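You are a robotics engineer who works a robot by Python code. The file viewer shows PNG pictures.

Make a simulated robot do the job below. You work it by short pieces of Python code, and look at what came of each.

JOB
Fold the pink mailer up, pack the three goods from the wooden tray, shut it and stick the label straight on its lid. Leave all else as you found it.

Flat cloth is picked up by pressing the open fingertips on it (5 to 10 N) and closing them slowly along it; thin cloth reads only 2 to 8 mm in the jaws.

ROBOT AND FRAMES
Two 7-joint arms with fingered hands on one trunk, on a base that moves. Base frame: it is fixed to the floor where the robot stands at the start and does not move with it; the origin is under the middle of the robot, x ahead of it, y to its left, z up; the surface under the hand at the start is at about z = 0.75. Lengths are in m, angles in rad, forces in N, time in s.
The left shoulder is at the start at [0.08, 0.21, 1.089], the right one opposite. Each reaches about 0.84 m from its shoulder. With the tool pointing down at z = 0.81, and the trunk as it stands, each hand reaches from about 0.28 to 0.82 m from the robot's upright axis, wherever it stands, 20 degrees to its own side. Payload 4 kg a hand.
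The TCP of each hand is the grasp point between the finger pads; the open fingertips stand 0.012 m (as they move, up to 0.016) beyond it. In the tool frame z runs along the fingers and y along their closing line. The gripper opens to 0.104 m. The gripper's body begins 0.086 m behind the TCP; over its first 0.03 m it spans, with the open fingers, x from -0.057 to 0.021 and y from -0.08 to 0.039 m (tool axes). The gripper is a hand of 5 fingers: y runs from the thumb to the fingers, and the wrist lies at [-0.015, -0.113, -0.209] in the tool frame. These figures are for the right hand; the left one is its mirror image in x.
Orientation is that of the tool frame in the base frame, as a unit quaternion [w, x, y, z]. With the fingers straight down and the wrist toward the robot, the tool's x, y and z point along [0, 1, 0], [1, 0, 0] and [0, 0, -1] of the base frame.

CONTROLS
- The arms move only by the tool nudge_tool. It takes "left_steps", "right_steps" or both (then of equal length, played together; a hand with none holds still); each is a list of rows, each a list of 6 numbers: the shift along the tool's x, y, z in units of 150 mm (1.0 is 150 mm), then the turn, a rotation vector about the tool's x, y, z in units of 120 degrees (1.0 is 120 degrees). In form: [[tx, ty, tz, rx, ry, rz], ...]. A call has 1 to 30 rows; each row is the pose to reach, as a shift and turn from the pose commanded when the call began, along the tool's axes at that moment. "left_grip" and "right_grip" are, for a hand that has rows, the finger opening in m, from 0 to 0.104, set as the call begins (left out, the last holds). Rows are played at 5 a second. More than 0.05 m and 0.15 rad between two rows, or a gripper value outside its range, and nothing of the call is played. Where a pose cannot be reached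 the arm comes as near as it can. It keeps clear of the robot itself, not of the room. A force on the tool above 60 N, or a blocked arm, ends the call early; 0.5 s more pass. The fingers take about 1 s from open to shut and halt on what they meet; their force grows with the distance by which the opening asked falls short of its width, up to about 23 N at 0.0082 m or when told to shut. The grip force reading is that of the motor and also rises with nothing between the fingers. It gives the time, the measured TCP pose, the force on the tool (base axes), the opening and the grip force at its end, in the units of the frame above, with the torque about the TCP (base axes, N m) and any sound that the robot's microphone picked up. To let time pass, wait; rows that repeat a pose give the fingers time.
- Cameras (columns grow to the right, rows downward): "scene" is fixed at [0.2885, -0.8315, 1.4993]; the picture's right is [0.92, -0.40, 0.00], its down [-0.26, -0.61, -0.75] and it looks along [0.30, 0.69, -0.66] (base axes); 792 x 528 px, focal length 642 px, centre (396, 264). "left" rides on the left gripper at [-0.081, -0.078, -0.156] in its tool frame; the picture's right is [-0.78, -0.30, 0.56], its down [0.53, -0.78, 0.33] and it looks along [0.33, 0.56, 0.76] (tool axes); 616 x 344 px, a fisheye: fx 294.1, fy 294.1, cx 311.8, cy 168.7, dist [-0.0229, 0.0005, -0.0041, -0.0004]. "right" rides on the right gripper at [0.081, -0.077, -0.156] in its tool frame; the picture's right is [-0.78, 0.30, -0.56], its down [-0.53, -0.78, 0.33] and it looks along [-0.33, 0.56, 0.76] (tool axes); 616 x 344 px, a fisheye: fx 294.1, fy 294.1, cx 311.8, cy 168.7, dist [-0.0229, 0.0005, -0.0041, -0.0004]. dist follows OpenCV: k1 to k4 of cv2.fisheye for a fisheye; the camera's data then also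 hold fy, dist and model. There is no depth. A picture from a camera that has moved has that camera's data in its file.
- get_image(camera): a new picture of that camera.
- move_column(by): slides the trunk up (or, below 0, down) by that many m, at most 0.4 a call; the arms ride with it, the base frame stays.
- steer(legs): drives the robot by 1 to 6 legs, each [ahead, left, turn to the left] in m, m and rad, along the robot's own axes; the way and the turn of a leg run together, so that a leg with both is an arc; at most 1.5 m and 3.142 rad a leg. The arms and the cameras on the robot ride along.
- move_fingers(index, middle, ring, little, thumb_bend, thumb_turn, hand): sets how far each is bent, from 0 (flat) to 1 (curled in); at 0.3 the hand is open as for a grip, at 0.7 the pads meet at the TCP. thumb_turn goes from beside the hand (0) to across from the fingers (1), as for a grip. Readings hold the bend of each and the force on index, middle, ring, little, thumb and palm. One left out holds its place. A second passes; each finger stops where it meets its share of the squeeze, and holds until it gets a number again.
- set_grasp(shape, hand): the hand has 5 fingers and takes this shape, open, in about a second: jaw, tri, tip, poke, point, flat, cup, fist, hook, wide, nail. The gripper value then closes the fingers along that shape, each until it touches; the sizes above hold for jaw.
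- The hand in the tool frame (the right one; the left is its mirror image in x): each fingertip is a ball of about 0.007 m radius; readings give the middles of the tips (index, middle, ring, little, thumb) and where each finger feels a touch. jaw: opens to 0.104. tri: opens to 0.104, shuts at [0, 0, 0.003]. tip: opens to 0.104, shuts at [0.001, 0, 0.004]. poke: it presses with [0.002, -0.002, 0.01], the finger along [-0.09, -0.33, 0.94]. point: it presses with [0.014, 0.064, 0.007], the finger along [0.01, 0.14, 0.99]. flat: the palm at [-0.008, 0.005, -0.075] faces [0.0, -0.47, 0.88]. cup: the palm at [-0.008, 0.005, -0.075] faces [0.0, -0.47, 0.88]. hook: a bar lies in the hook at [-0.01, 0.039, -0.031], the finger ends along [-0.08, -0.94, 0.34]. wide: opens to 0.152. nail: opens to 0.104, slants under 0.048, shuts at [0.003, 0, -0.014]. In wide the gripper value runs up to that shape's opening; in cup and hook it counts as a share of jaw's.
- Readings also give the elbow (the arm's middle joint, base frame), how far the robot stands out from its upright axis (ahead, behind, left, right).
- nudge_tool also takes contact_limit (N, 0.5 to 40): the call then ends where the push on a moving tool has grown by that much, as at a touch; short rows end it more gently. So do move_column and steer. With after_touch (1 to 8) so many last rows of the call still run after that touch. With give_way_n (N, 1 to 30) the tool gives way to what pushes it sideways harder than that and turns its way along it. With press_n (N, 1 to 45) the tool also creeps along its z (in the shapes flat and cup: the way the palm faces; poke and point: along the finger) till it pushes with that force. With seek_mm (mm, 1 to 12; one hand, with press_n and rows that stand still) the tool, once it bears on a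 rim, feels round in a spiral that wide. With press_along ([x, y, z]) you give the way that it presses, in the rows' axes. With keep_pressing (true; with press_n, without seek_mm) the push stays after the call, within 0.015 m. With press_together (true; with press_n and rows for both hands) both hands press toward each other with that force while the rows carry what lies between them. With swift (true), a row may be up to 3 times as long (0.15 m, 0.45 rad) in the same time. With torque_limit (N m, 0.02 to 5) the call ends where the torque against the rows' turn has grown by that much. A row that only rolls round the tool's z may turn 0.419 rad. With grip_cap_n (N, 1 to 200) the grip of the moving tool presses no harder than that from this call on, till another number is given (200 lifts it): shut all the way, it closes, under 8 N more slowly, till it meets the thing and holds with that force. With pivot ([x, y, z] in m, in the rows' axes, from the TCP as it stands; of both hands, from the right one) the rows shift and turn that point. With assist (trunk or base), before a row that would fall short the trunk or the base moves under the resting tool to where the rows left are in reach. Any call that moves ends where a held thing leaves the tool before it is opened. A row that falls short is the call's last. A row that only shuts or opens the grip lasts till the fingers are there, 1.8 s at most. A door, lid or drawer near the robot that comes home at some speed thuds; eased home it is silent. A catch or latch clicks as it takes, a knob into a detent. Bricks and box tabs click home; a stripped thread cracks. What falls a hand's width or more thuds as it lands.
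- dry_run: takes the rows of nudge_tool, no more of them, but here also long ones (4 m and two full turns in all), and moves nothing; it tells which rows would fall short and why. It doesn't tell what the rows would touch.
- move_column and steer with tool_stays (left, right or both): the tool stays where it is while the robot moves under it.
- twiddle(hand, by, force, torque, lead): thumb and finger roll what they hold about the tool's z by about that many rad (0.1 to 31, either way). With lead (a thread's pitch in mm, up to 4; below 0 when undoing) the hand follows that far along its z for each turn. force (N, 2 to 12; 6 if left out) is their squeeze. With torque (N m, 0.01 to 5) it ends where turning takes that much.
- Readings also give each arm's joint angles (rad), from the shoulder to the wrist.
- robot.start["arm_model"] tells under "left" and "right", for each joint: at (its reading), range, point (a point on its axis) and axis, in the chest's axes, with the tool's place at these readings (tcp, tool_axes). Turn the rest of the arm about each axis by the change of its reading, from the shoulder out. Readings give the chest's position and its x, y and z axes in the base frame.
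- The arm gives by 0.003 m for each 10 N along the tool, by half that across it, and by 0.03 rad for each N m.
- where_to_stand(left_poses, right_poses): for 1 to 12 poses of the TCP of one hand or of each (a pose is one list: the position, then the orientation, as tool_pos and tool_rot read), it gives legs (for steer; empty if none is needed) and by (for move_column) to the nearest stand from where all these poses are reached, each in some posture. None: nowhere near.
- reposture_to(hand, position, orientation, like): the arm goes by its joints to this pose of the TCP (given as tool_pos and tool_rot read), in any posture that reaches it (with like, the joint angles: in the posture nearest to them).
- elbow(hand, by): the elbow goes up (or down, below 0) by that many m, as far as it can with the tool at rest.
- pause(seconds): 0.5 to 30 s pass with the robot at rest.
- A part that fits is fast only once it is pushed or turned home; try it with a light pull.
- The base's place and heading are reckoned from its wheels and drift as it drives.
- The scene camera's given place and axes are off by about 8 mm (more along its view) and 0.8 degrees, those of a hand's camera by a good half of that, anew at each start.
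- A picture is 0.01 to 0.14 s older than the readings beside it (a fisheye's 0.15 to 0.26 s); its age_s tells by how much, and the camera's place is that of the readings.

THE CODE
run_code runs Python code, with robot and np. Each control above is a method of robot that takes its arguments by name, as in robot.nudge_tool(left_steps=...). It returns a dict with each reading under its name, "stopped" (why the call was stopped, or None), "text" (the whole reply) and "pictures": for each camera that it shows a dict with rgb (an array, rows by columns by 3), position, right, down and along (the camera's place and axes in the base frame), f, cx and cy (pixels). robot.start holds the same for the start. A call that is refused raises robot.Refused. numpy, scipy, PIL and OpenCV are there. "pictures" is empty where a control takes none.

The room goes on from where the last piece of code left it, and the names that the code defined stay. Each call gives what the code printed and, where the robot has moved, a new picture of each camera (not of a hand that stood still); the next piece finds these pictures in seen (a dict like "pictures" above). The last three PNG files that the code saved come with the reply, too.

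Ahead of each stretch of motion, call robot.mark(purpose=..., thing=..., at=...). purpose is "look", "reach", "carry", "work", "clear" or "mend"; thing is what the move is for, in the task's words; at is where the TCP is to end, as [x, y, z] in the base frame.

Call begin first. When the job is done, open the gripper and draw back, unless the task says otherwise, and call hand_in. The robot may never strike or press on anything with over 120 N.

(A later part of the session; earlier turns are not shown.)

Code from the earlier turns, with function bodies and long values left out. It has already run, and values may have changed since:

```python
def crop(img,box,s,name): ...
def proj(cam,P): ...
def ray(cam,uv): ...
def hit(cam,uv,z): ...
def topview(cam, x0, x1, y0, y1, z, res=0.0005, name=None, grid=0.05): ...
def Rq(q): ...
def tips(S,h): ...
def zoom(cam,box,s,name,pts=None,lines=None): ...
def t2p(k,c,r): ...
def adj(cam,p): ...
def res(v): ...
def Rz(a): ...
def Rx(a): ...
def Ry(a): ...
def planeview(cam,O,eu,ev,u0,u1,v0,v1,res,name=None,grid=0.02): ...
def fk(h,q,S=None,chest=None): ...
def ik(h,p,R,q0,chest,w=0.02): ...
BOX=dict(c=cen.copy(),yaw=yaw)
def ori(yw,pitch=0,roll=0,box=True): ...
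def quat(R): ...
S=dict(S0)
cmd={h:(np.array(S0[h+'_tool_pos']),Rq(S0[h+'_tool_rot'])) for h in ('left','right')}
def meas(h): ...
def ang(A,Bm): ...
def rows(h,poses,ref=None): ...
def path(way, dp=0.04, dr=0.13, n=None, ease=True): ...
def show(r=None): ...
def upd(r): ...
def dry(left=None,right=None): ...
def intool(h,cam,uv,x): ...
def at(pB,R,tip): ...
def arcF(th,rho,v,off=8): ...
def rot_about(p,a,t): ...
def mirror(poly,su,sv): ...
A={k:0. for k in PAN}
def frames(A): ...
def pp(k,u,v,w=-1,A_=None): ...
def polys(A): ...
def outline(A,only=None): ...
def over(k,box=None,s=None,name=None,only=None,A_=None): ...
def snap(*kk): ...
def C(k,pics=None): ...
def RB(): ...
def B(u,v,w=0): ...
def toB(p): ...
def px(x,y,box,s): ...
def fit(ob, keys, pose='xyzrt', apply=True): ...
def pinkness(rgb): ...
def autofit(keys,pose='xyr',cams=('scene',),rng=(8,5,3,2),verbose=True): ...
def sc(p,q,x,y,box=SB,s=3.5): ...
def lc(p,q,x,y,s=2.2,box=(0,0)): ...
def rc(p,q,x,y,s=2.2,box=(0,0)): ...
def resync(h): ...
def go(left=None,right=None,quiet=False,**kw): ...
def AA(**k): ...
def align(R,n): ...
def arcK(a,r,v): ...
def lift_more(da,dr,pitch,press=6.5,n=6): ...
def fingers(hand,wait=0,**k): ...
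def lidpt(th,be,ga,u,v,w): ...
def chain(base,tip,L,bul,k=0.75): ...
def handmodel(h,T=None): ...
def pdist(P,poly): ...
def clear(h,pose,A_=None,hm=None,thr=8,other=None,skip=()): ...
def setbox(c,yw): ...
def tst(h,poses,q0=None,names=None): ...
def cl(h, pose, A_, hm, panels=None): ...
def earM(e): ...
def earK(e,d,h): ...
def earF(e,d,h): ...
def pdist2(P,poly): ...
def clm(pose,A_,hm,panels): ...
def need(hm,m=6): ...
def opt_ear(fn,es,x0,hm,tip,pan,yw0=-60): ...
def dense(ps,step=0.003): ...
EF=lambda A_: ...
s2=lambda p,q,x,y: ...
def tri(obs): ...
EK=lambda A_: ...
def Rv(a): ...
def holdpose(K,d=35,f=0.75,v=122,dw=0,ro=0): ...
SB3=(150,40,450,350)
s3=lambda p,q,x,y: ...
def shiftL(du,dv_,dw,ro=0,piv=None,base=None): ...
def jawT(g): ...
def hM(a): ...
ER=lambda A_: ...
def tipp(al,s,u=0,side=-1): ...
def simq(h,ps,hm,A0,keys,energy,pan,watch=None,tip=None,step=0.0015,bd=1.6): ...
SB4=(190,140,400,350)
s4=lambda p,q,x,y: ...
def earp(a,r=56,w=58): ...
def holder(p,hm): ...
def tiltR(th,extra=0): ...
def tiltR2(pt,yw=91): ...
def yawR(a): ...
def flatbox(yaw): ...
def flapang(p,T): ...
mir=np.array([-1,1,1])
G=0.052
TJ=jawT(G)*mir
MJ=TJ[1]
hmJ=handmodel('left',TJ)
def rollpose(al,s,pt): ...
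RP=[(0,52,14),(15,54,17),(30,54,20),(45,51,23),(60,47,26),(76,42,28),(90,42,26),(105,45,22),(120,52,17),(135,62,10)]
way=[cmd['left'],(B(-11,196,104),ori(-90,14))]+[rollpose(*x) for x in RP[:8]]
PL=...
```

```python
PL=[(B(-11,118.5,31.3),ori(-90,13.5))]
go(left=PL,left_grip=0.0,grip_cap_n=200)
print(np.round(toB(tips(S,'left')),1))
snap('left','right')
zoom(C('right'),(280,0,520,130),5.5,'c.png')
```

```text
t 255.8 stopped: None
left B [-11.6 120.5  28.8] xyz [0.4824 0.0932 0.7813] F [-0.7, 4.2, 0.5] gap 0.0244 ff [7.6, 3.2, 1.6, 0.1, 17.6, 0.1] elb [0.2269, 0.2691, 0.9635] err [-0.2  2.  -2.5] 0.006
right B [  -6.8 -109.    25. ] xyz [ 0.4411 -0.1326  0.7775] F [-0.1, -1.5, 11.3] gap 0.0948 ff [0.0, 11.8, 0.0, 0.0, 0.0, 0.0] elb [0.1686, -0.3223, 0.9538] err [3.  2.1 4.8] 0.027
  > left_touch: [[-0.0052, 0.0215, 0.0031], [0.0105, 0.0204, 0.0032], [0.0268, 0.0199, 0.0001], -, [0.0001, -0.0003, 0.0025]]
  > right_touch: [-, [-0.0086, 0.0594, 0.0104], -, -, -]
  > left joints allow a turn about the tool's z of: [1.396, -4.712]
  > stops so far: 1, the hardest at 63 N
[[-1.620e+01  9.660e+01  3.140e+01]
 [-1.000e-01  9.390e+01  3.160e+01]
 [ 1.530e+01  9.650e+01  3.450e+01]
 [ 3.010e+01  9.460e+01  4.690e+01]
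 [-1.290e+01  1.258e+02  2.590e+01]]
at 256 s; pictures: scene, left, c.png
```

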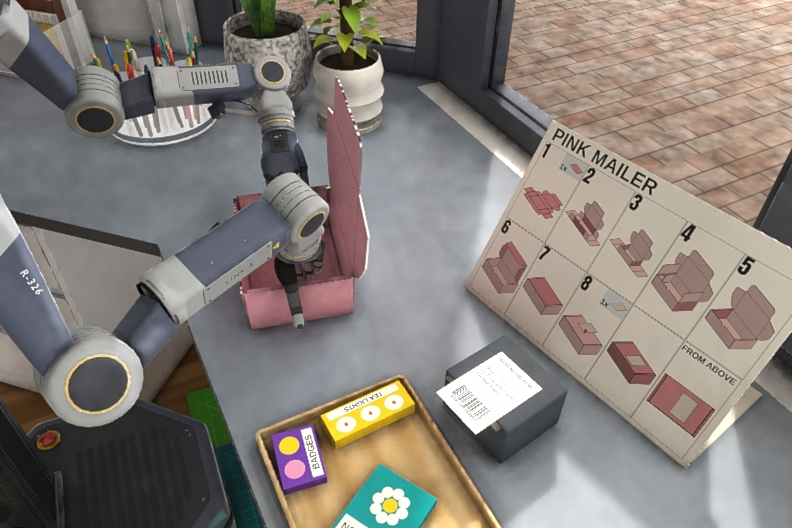

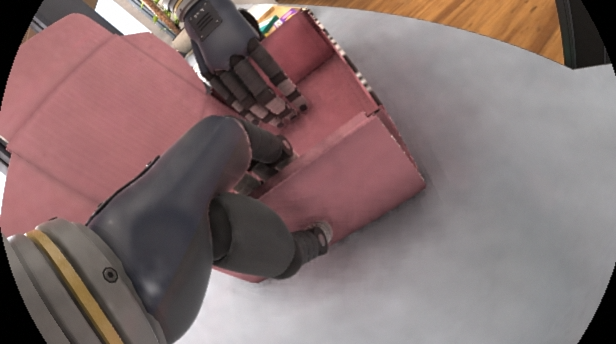

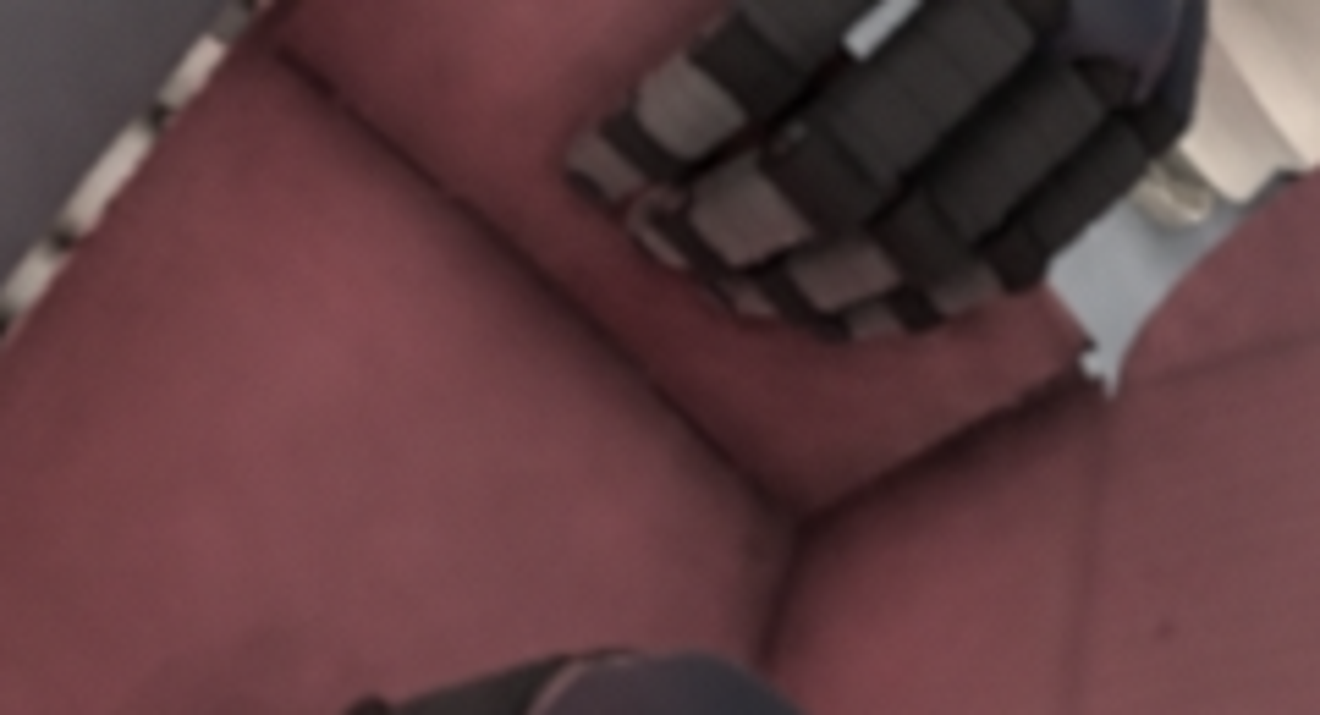

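```python
p,R=cmd['left']; th=np.array([0,-0.004,0.002]); pv=p+R@th+RB()@np.array([0,0.0012,0])
PL=[(pv-ori(-90,a)@th,ori(-90,a)) for a in (15.5,18,20.5,22,22,22)]
go(left=PL)
print(np.round(toB(tips(S,'left')),1))
snap('left','right')
zoom(C('right'),(280,0,520,130),5.5,'c.png')
```

```text
t 259.6 stopped: None
left B [-11.7 122.4  28.5] xyz [0.4827 0.0951 0.781 ] F [0.6, 5.0, 0.0] gap 0.0201 ff [6.0, 2.2, 1.6, 2.4, 18.2, 0.1] elb [0.2339, 0.2734, 0.9677] err [-0.2  2.3 -3.3] 0.016
right B [  -8.4 -109.3   26.3] xyz [ 0.4395 -0.1325  0.7788] F [-1.3, -2.8, 13.1] gap 0.0954 ff [0.1, 13.0, 0.0, 0.1, 0.1, 0.0] elb [0.1696, -0.322, 0.9549] err [1.4 2.2 6.1] 0.023
  > left_mean force: [1.15, 5.34, 0.09]
  > left_touch: [[-0.0057, 0.0169, 0.0019], [0.0107, 0.017, 0.0007], [0.0267, 0.0188, -0.0018], [0.0468, 0.0258, -0.0399], [0.0003, 0.0005, 0.003]]
  > right_mean force: [-2.28, -3.74, 12.97]
  > right_touch: [-, [-0.0091, 0.0623, 0.0106], -, -, -]
  > left joints allow a turn about the tool's z of: [1.222, -4.712]
  > stops so far: 1, the hardest at 63 N
[[-17.2 101.3  33.4]
 [ -0.5 101.1  35. ]
 [ 15.8 100.6  37.5]
 [ 29.3 102.7  49.7]
 [-11.7 126.4  26. ]]
at 260 s; pictures: scene, left, c.png
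```

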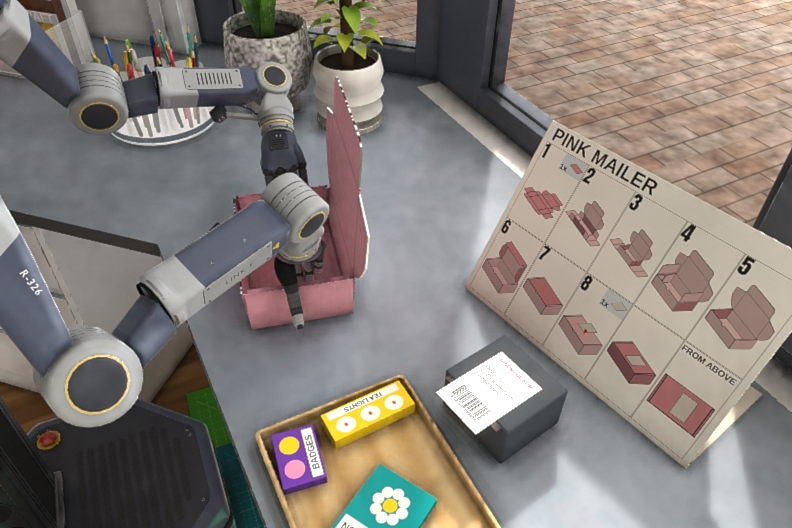

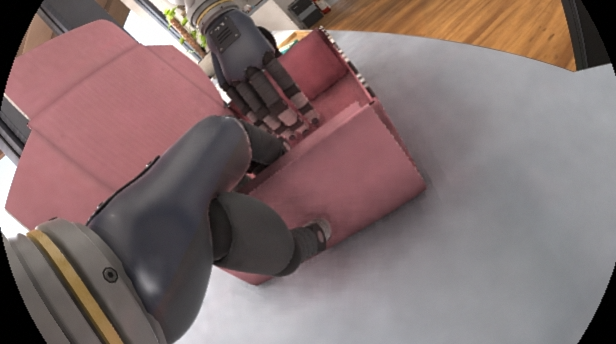

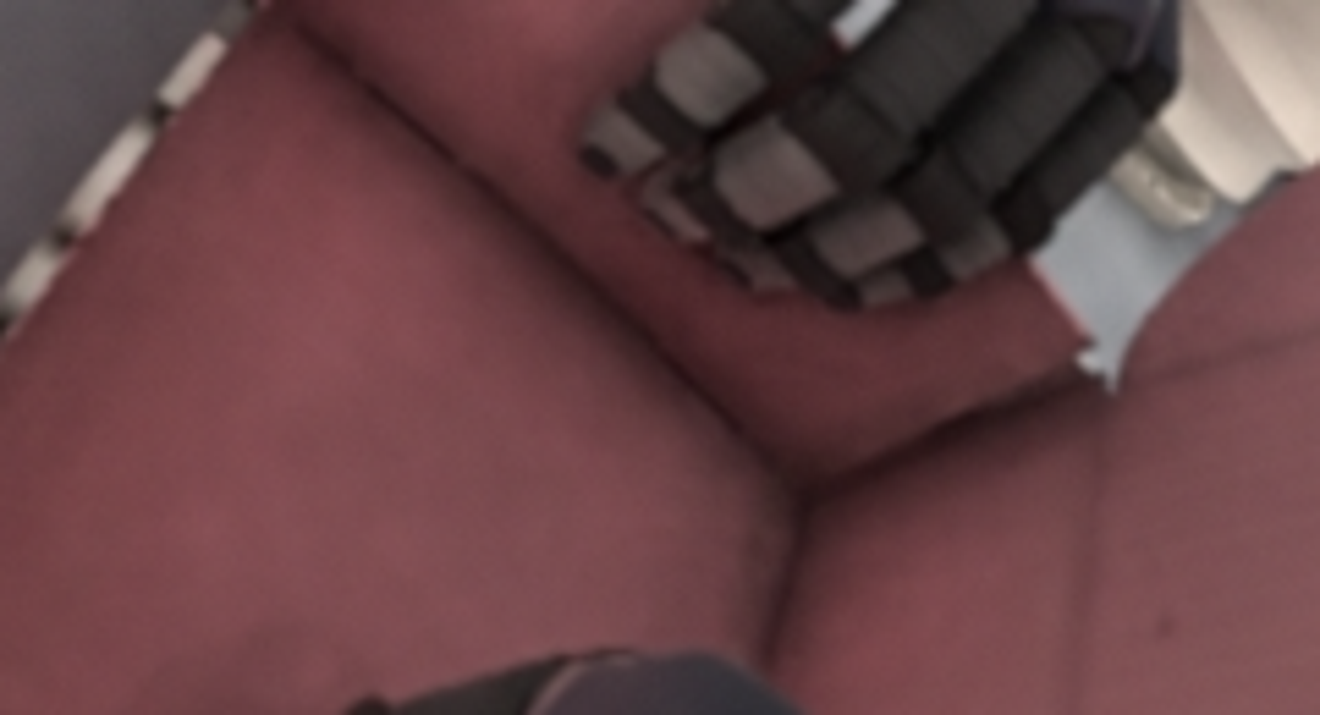

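```python
p,R=cmd['left']
PL=[(p+RB()@np.array([0,dv,dw])/1000,R) for dv,dw in [(2,0.7),(4,1.5),(6,2.3),(7,3),(7,3),(7,3)]]
go(left=PL)
print(np.round(toB(tips(S,'left')),1),S['left_fingertips'])
snap('left','right')
zoom(C('right'),(280,0,520,130),5.5,'c.png')
```

```text
t 264.5 stopped: None
left B [-11.4 129.8  33.3] xyz [0.4844 0.1023 0.7858] F [-1.9, -0.4, -7.0] gap 0.0146 ff [7.8, 2.3, 1.4, 5.1, 16.4, 0.1] elb [0.2317, 0.2745, 0.972] err [ 0.1  2.7 -1.5] 0.021
right B [  -6.5 -106.9   25.4] xyz [ 0.4418 -0.1306  0.7779] F [0.7, 0.1, 13.3] gap 0.0954 ff [0.0, 13.0, 0.0, 0.0, 0.0, 0.0] elb [0.1679, -0.3204, 0.955] err [3.7 4.1 5.2] 0.034
  > left_mean force: [-1.16, -0.35, -1.5]
  > left_touch: [[-0.0058, 0.0159, 0.0017], [0.0112, 0.0163, 0.0011], [0.0285, 0.0159, -0.0036], [0.0471, 0.0269, -0.0386], [0.0004, 0.0022, 0.004]]
  > right_mean force: [0.45, -0.75, 13.17]
  > right_touch: [-, [-0.0078, 0.0646, 0.0094], -, -, -]
  > left joints allow a turn about the tool's z of: [1.222, -3.665]
  > stops so far: 1, the hardest at 63 N
[[-17.3 109.7  37.2]
 [ -0.7 108.8  37.5]
 [ 16.4 109.7  42.2]
 [ 29.4 109.9  54.4]
 [-11.4 132.4  29.4]] [[-0.0057, 0.0202, 0.0035], [0.0109, 0.021, 0.0035], [0.028, 0.0218, -0.0012], [0.041, 0.0259, -0.0127], [0.0, -0.0038, 0.0027]]
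at 265 s; pictures: scene, left, c.png
```

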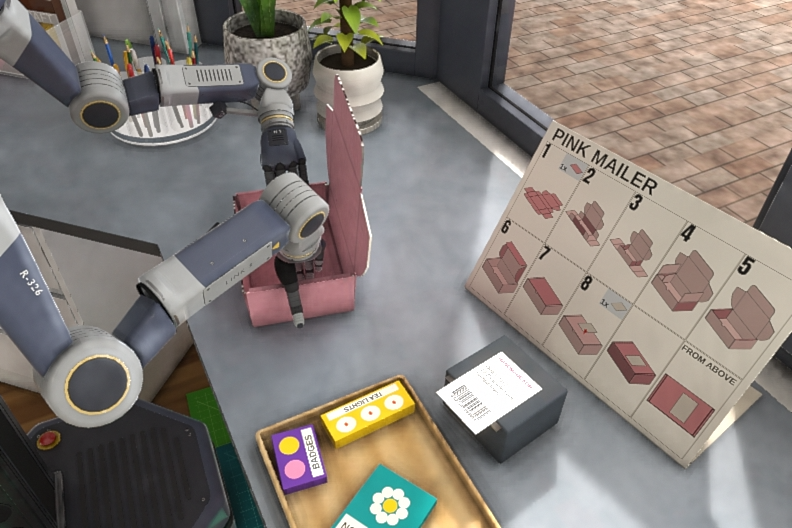

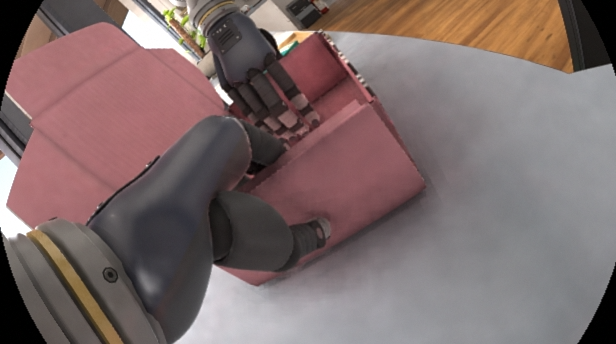

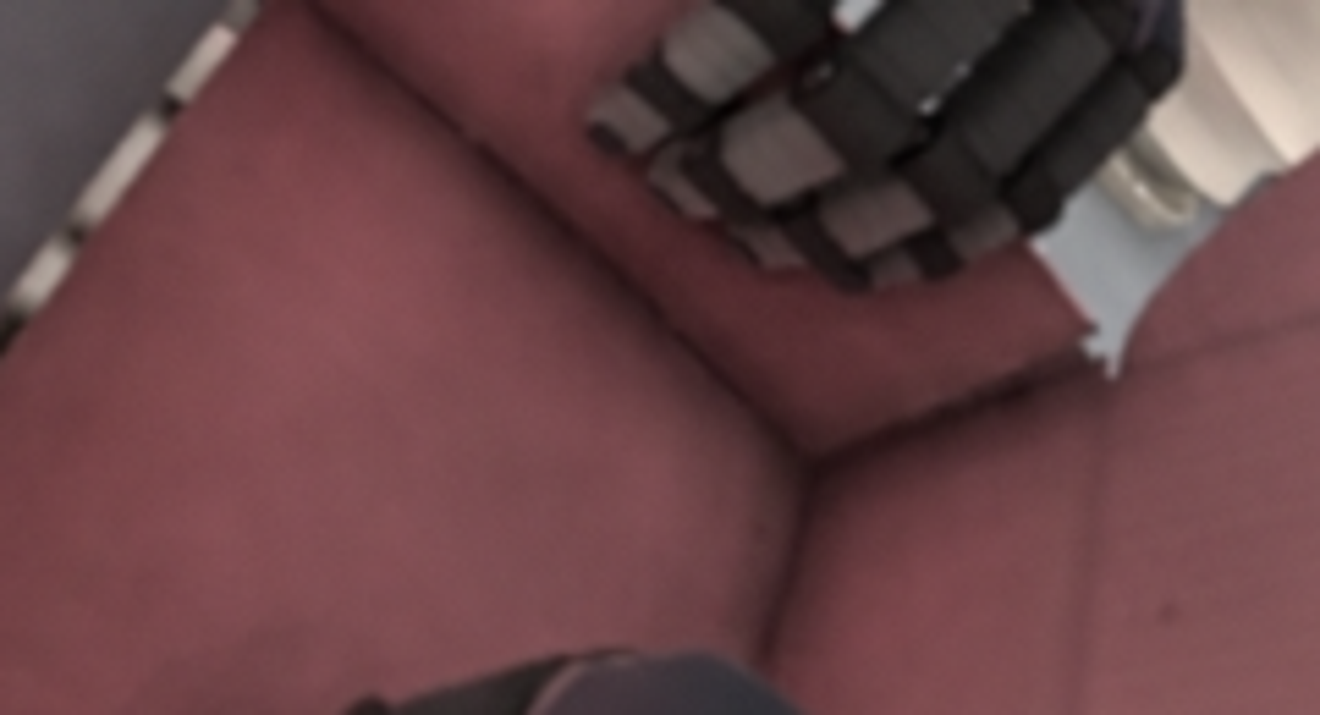

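```python
snap('scene','left','right')
zoom(C('left'),(230,10,450,300),3.8,'a.png'); zoom(C('right'),(180,0,520,260),4,'b.png'); zoom(C('scene'),SB4,5,'c.png')
print(np.round(toB(meas('left')[0]+np.array(S['left_touch'])@meas('left')[1].T),1))
```

```text
[[-17.3 114.4  37.4]
 [ -0.3 114.1  38.1]
 [ 17.  116.   42.4]
 [ 35.5 118.1  79. ]
 [-11.1 126.3  30.3]]
at 267 s; pictures: a.png, b.png, c.png
```

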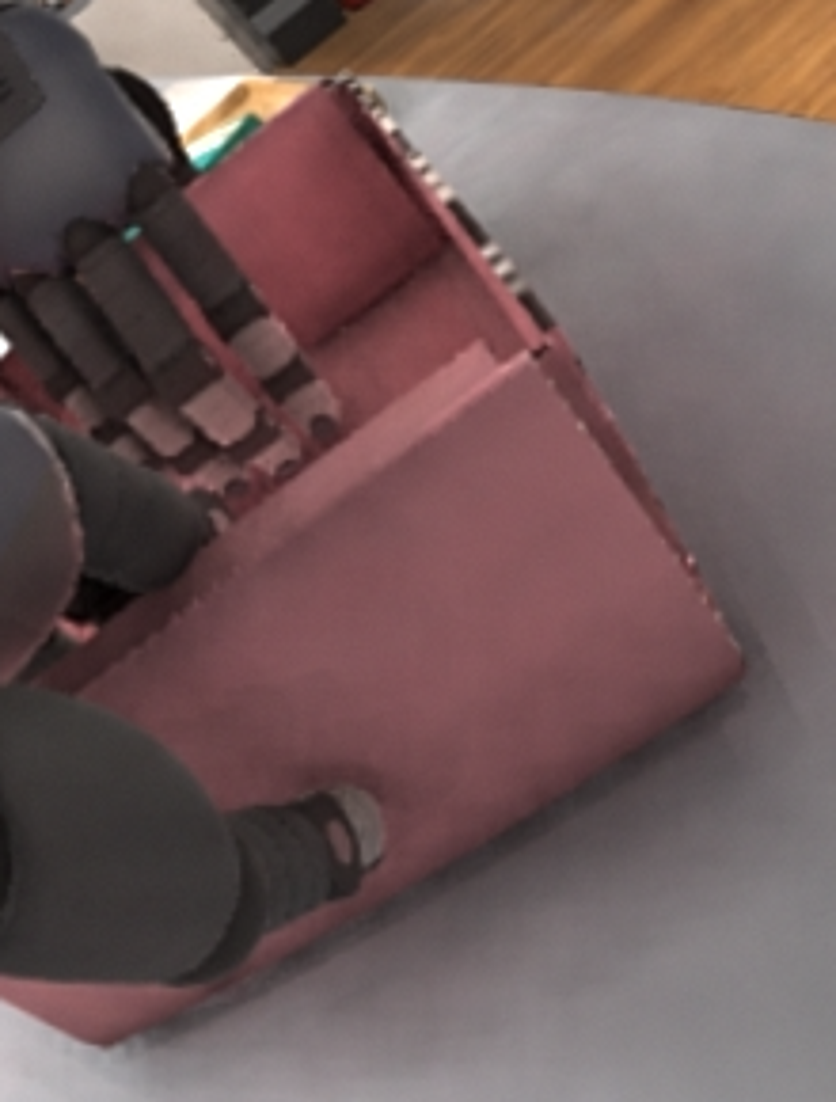

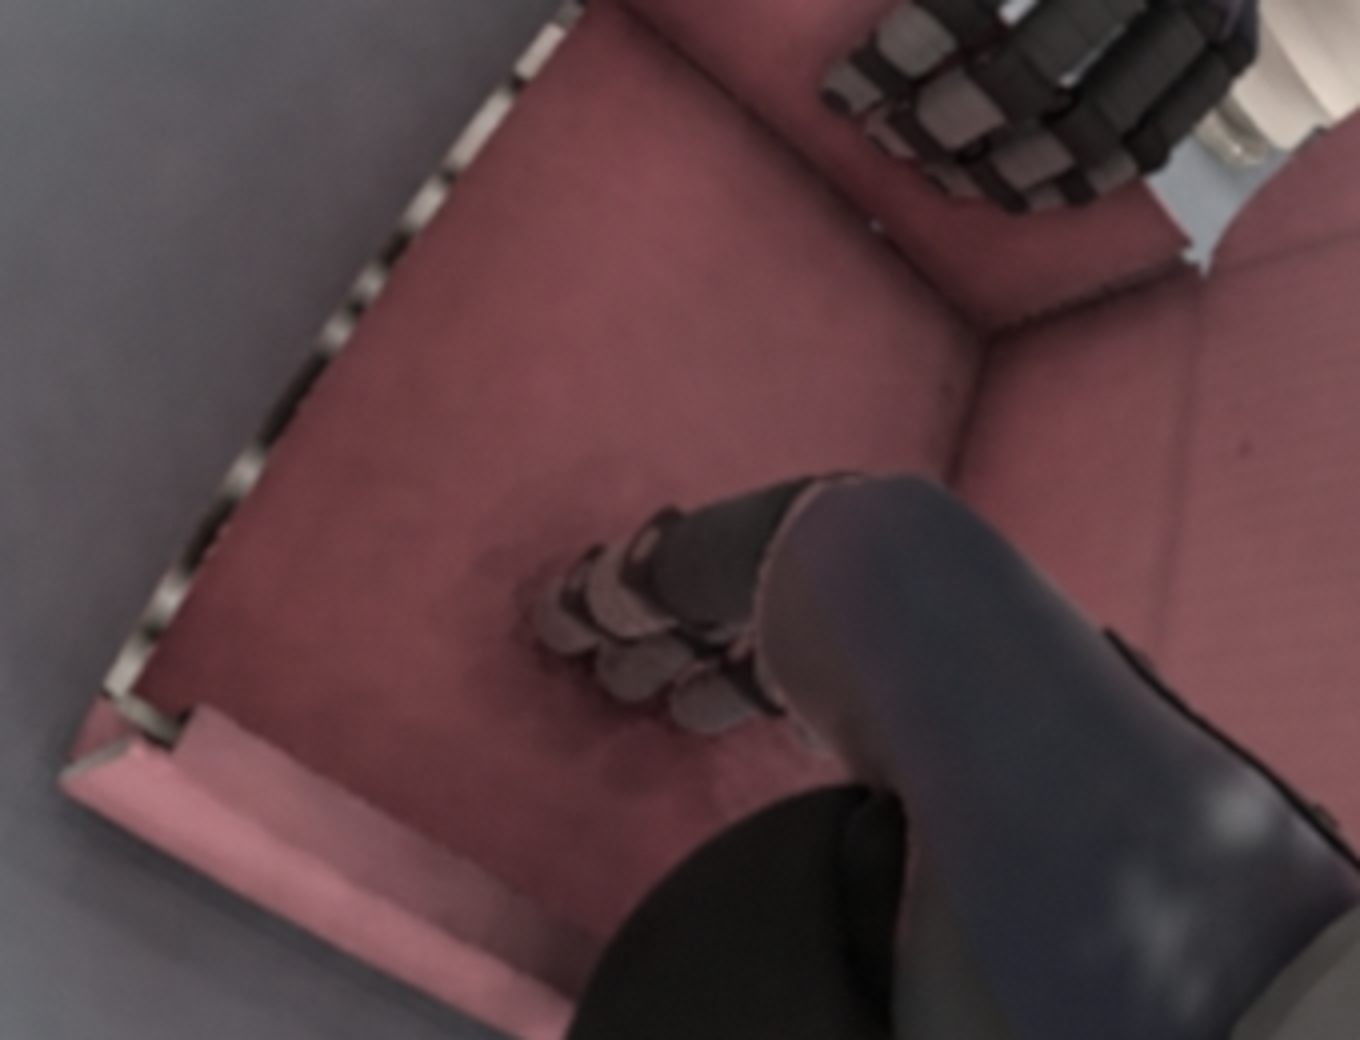

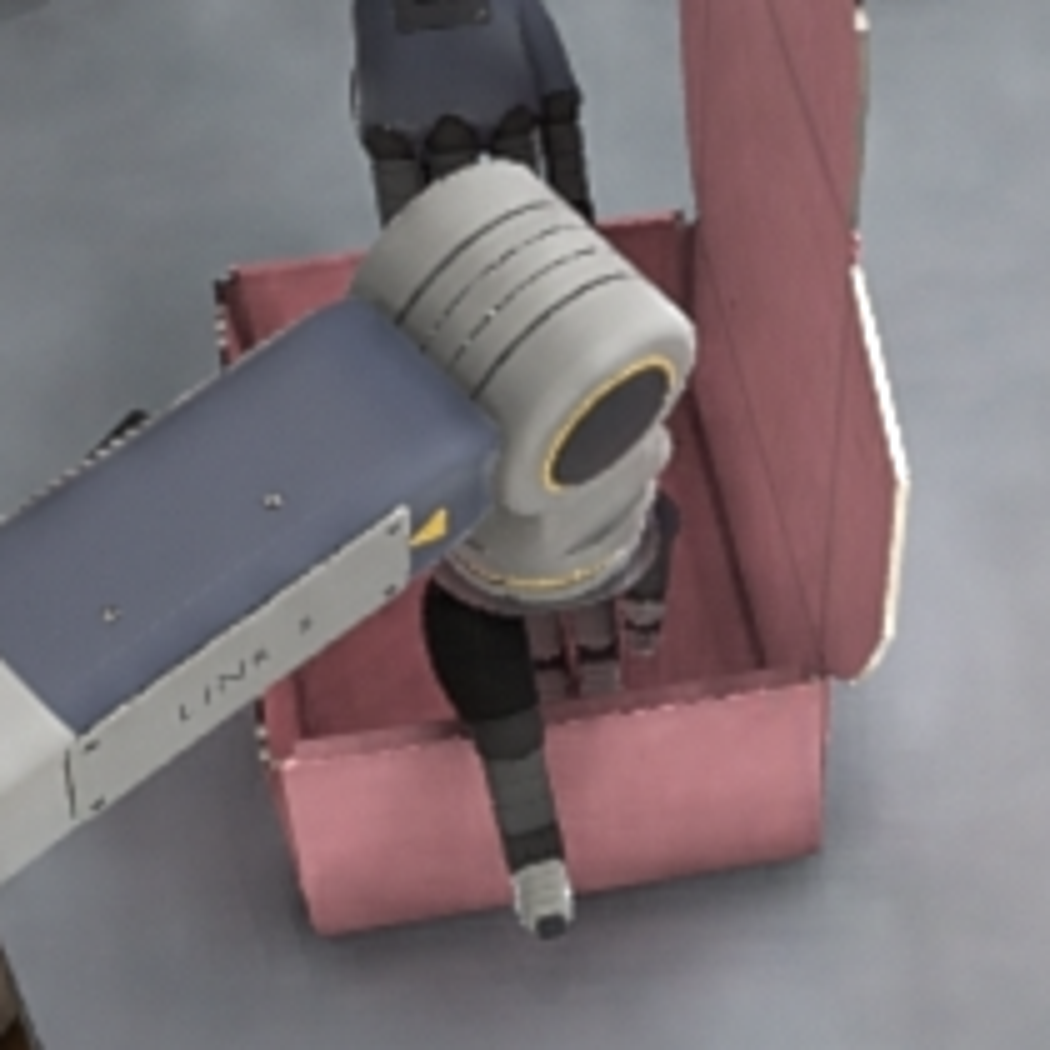

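```python
upd(robot.pause(seconds=0.5)); show(); print(np.round(toB(tips(S,'left')),1)); print(np.round(toB(meas('left')[0]+np.array(S['left_touch'])@meas('left')[1].T),1))
```

```text
t 269.8 stopped: None
left B [-11.2 129.7  33.4] xyz [0.4846 0.1022 0.7859] F [-1.0, -1.5, -7.0] gap 0.0129 ff [9.1, 2.4, 1.1, 5.0, 17.1, 0.0] elb [0.2317, 0.2745, 0.972] err [ 0.3  2.6 -1.4] 0.023
right B [  -7.1 -107.9   24.9] xyz [ 0.441  -0.1314  0.7774] F [-1.0, -1.4, 14.7] gap 0.0948 ff [0.1, 14.4, 0.0, 0.1, 0.1, 0.0] elb [0.1679, -0.3204, 0.955] err [2.9 3.3 4.7] 0.032
  > left_mean force: [-1.07, -0.81, -6.93]
  > left_touch: [[-0.0062, 0.0149, 0.0025], [0.0114, 0.0151, 0.0002], [0.0262, 0.0147, -0.0031], [0.046, 0.0266, -0.0384], [-0.0003, 0.0024, 0.0034]]
  > right_mean force: [-0.81, -0.58, 14.51]
  > right_touch: [-, [-0.0067, 0.0602, 0.0117], -, -, -]
  > stops so far: 1, the hardest at 63 N
[[-17.  110.6  37.1]
 [ -0.4 109.8  38.6]
 [ 15.6 109.9  41.5]
 [ 31.  110.2  53.1]
 [-11.2 132.3  29.5]]
[[-1.750e+01  1.150e+02  3.630e+01]
 [ 1.000e-01  1.154e+02  3.860e+01]
 [ 1.490e+01  1.169e+02  4.150e+01]
 [ 3.470e+01  1.181e+02  7.870e+01]
 [-1.150e+01  1.263e+02  3.110e+01]]
at 270 s; pictures: scene
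```

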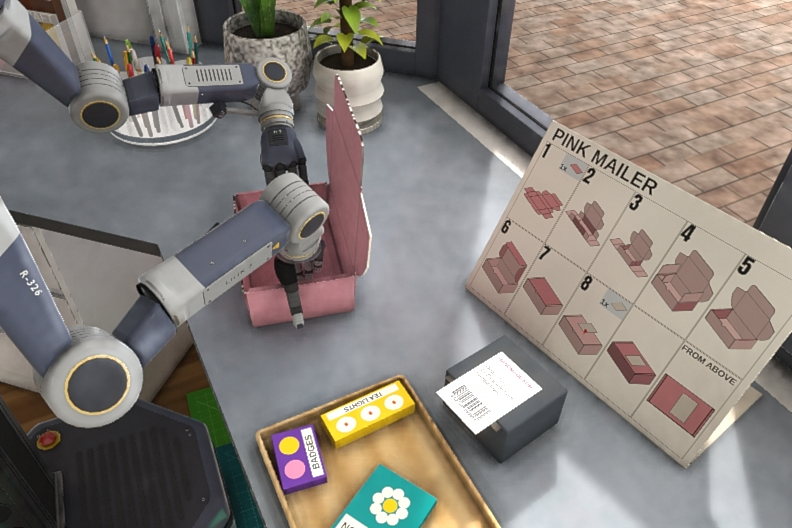

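```python
BOX['c']=B(0.5,3.0,0); A.update(sL=88,iL=91)
p,R=meas('left'); th=np.array([0,-0.0038,0.0027]); pv=p+R@th; print(np.round(toB(pv),1))
pv0=cmd['left'][0]+cmd['left'][1]@th; print(np.round(toB(pv0),1))
hmO=handmodel('right'); hmL=handmodel('left')
p0,R0=cmd['right']
stage=(B(-62,5,130),ori(45,34))
way=[cmd['right'],(p0+np.array([0,0,0.004]),R0),(p0+RB()@np.array([0,0.002,0.045]),ori(90,-11)),(B(-14,-98,104),ori(88,0)),(B(-40,-55,128),ori(68,18)),stage]
PR=path(way[1:]); PR=[way[0],way[0],way[1]]+PR
n=len(PR)
dn=[(0.3,18.5),(0.65,14.5),(0.9,11),(1,9)]
PL=[(pv0+np.array([0,0,-0.0075*f])+RB()@np.array([0,0.001*f,0])-ori(-90,a)@th,ori(-90,a)) for f,a in dn]; PL+= [PL[-1]]*(n-4)
for p in PR: print(np.round(toB(p[0])),clear('right',p,A,hmO,10,other=(hmL,PL[-1])))
dry(left=PL,right=PR)
```

```text
[-11.7 129.3  29.5]
[-11.5 126.7  30.8]
[ -10. -115.   20.] idx2/base:-5 mid2/base:-5 idx2/table:-2 mid2/table:-2 ring2/base:-2
[ -10. -115.   20.] idx2/base:-5 mid2/base:-5 idx2/table:-2 mid2/table:-2 ring2/base:-2
[ -10. -115.   24.] idx2/base:-1 mid2/base:-1 ring2/base:2
[ -10. -114.   41.] 
[ -10. -112.   70.] 
[ -13. -103.   97.] 
[-16. -92. 110.] 
[-23. -82. 118.] 
[-31. -70. 124.] 
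[-38. -58. 128.] 
[-44. -45. 129.] 
[-50. -31. 129.] 
[-56. -16. 130.] 
[-60.  -2. 130.] 
[-62.   5. 130.] 
every row is in reach
left fingertips at the last pose, as now bent (base frame): [[0.475, 0.084, 0.778], [0.491, 0.08, 0.778], [0.507, 0.076, 0.782], [0.521, 0.071, 0.794], [0.485, 0.103, 0.776]]
right fingertips at the last pose, as now bent (base frame): [[0.451, 0.027, 0.911], [0.461, 0.013, 0.911], [0.468, -0.001, 0.915], [0.466, -0.021, 0.929], [0.371, -0.032, 0.847]]
at 272 s; pictures: scene
```

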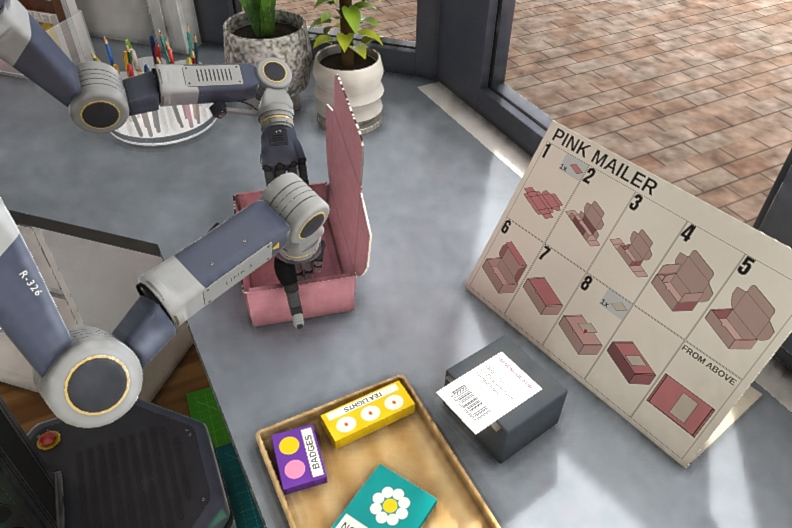

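```python
RpkR=ori(35,37); PKR=np.array([0.0029,0.0015,0.003])
robot.mark(purpose='reach',thing="top of the mailer's left side wall",at=[float(x) for x in np.round(at((-60,116,92),RpkR,PKR)[0],3)])
go(left=PL,right=PR)
upd(robot.set_grasp(shape='poke',hand='right'))
print(np.round(toB(meas('left')[0]+np.array([t for t in S['left_touch'] if not isinstance(t,str) and t is not None])@meas('left')[1].T),1) if not isinstance(S['left_touch'],str) else S['left_touch'])
snap('scene','left','right')
zoom(C('left'),(230,10,450,300),3.8,'a.png'); over('right',name='b.png'); over('scene',SB4,5,'c.png')
```

```text
t 277.1 stopped: None
left B [-10.5 124.8  29.8] xyz [0.4854 0.1001 0.7823] F [0.1, -0.1, 4.0] gap 0.0107 ff [9.2, 3.8, 2.0, 1.0, 16.5, 0.0] elb [0.2261, 0.2692, 0.9654] err [1.1 0.3 3.2] 0.011
right B [-61.3   6.2 128.7] xyz [ 0.4119 -0.006   0.8812] F [0.4, -0.3, -0.5] gap 0.0948 ff [0.0, 0.1, 0.0, 0.0, 0.1, 0.1] elb [-0.0566, -0.1417, 0.9584] err [ 0.9  1.  -1.3] 0.012
  > left_touch: [[-0.0067, 0.0141, 0.0025], [0.0095, 0.014, 0.0013], [0.0266, 0.0132, -0.0022], [0.0421, 0.0139, -0.0133], [-0.0001, 0.0045, 0.0028]]
  > left joints allow a turn about the tool's z of: [1.571, -4.712]
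  > right joints allow a turn about the tool's z of: [0.0, -5.236]
  > stops so far: 1, the hardest at 63 N
[[-16.5 110.9  28.9]
 [ -0.7 110.5  30.1]
 [ 16.9 112.6  33.8]
 [ 30.2 113.1  46.2]
 [-10.1 119.3  28.2]]
at 279 s; pictures: scene, right, left, a.png, b.png, c.png
```

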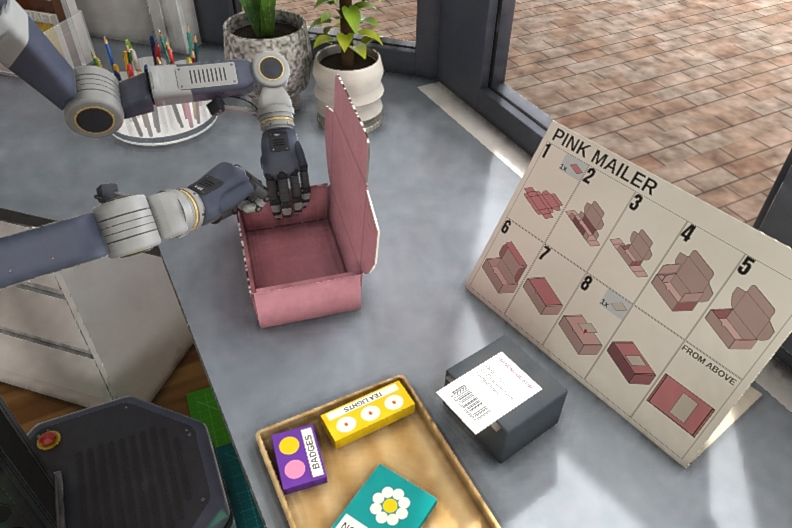

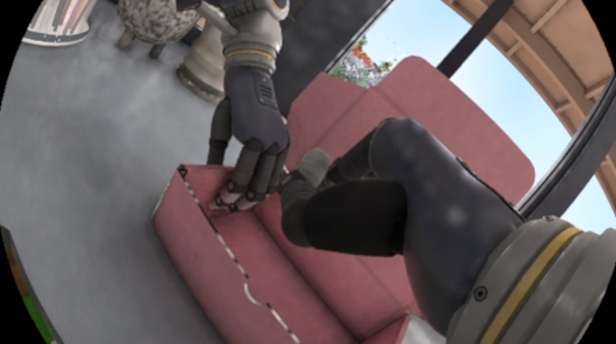

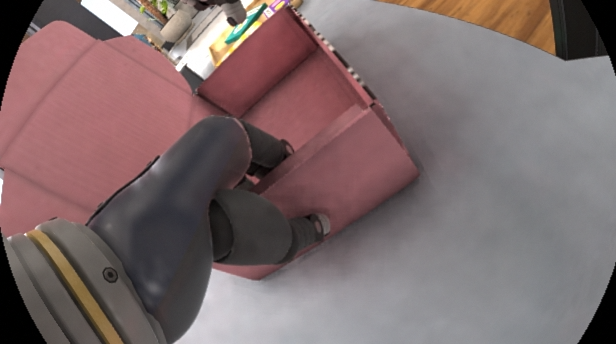

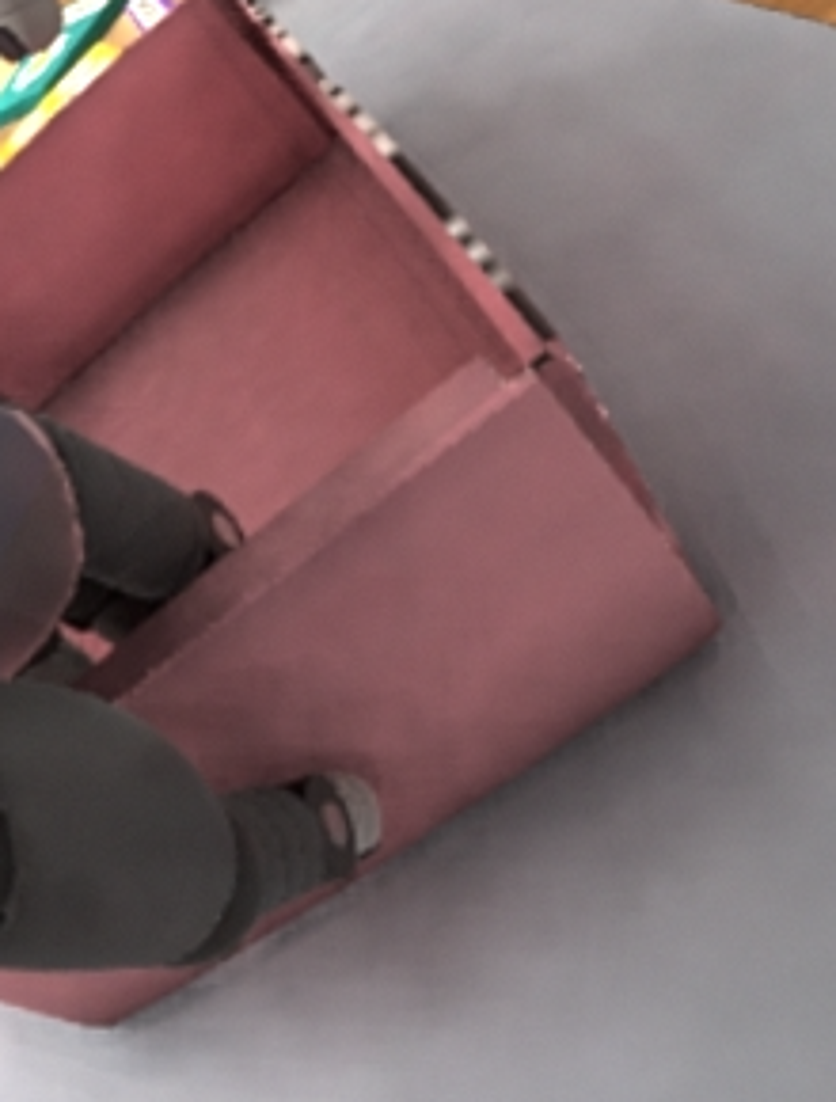

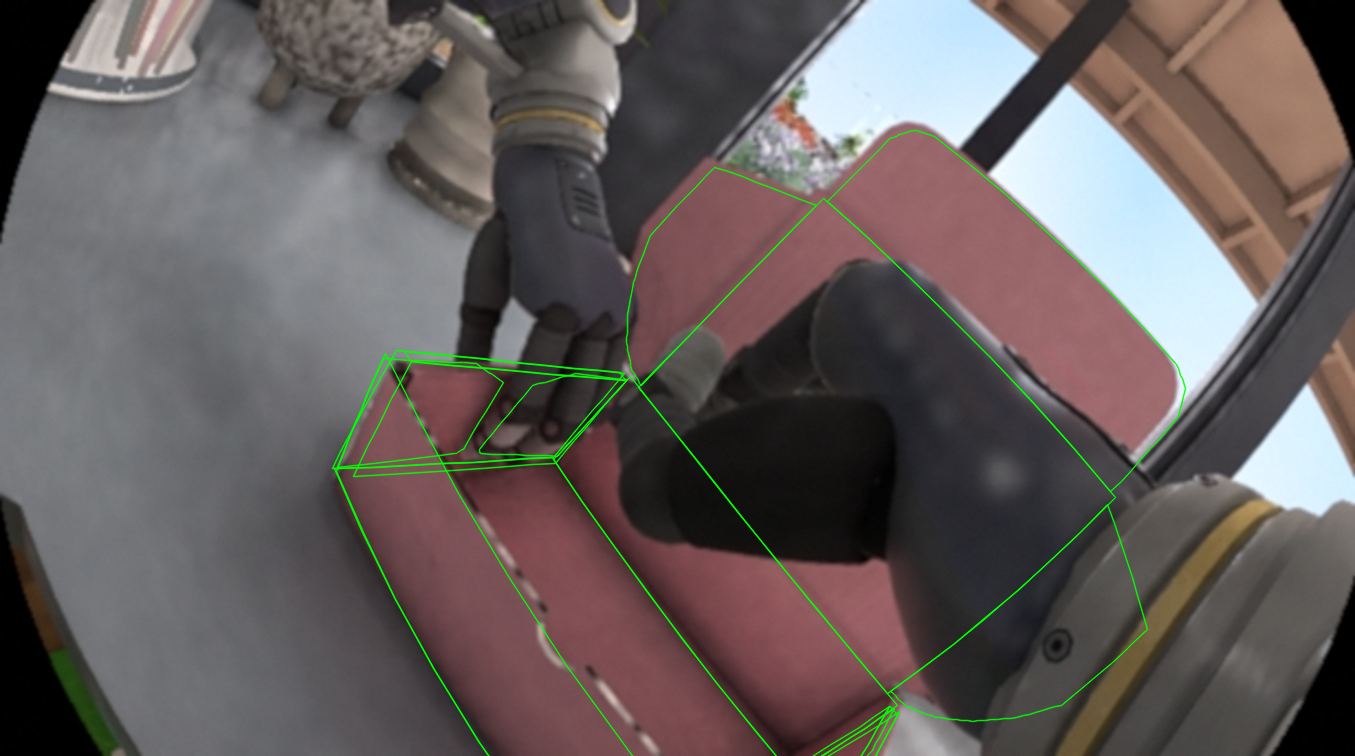

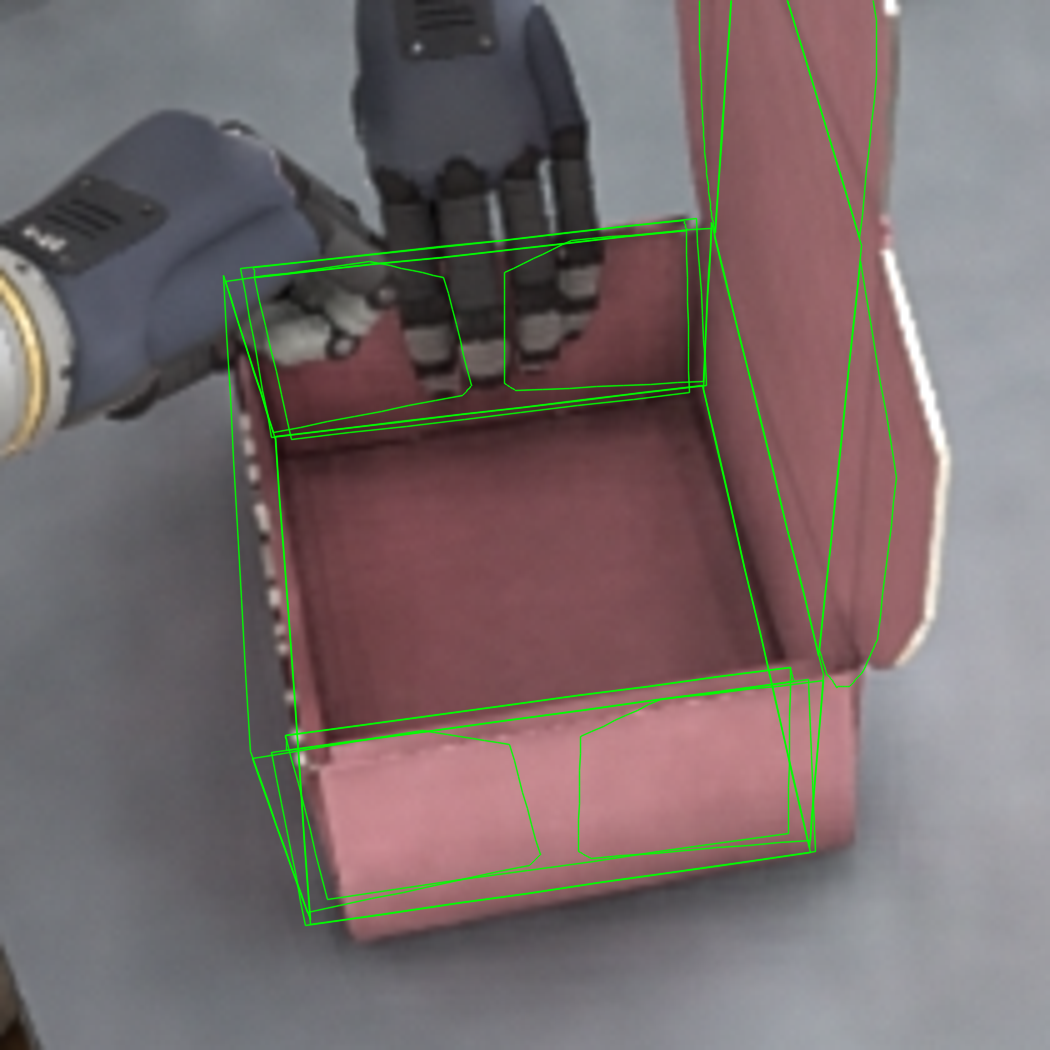

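```python
ob=[s4('oR',(-80.5,-123,-2),352,941),s4('oR',(80.5,-123,-2),854,843),s4('F',(-155,-121),300,765),s4('K',(154.5,-112),858,660),s4('K',(154.5,112),700,236),
    lc('oL',(-80.5,123,-2),720,630,3.8,(230,10)),lc('oL',(80.5,123,-2),105,1025,3.8,(230,10)),lc('F',(-155,121),553,340,3.8,(230,10)),lc('oL',(-80.5,199,-2),533,372,3.8,(230,10)),
    rc('oL',(-80.5,123,-2),336,475)]
fit(ob,['F','K'],pose='xyr')
p,R=meas('left'); print(np.round(toB(p+np.array(S['left_touch'])@R.T),1))
zoom(C('right'),(140,135,260,235),11,'a.png'); zoom(C('left'),(320,70,420,150),12,'b.png')
```

```text
c [ 0.4757 -0.029   0.7525] yaw -8.1 tilt [0. 0.] {'F': np.float64(84.1), 'K': np.float64(85.7)} res [0.3 0.3 0.2 3.1 1.1 1.4 0.2 0.1 1.  3. ]
[[-15.3 115.6  28.9]
 [  0.4 114.3  30.1]
 [ 18.1 115.2  33.8]
 [ 31.4 114.9  46.2]
 [ -8.4 123.6  28.2]]
at 279 s; pictures: a.png, b.png
```

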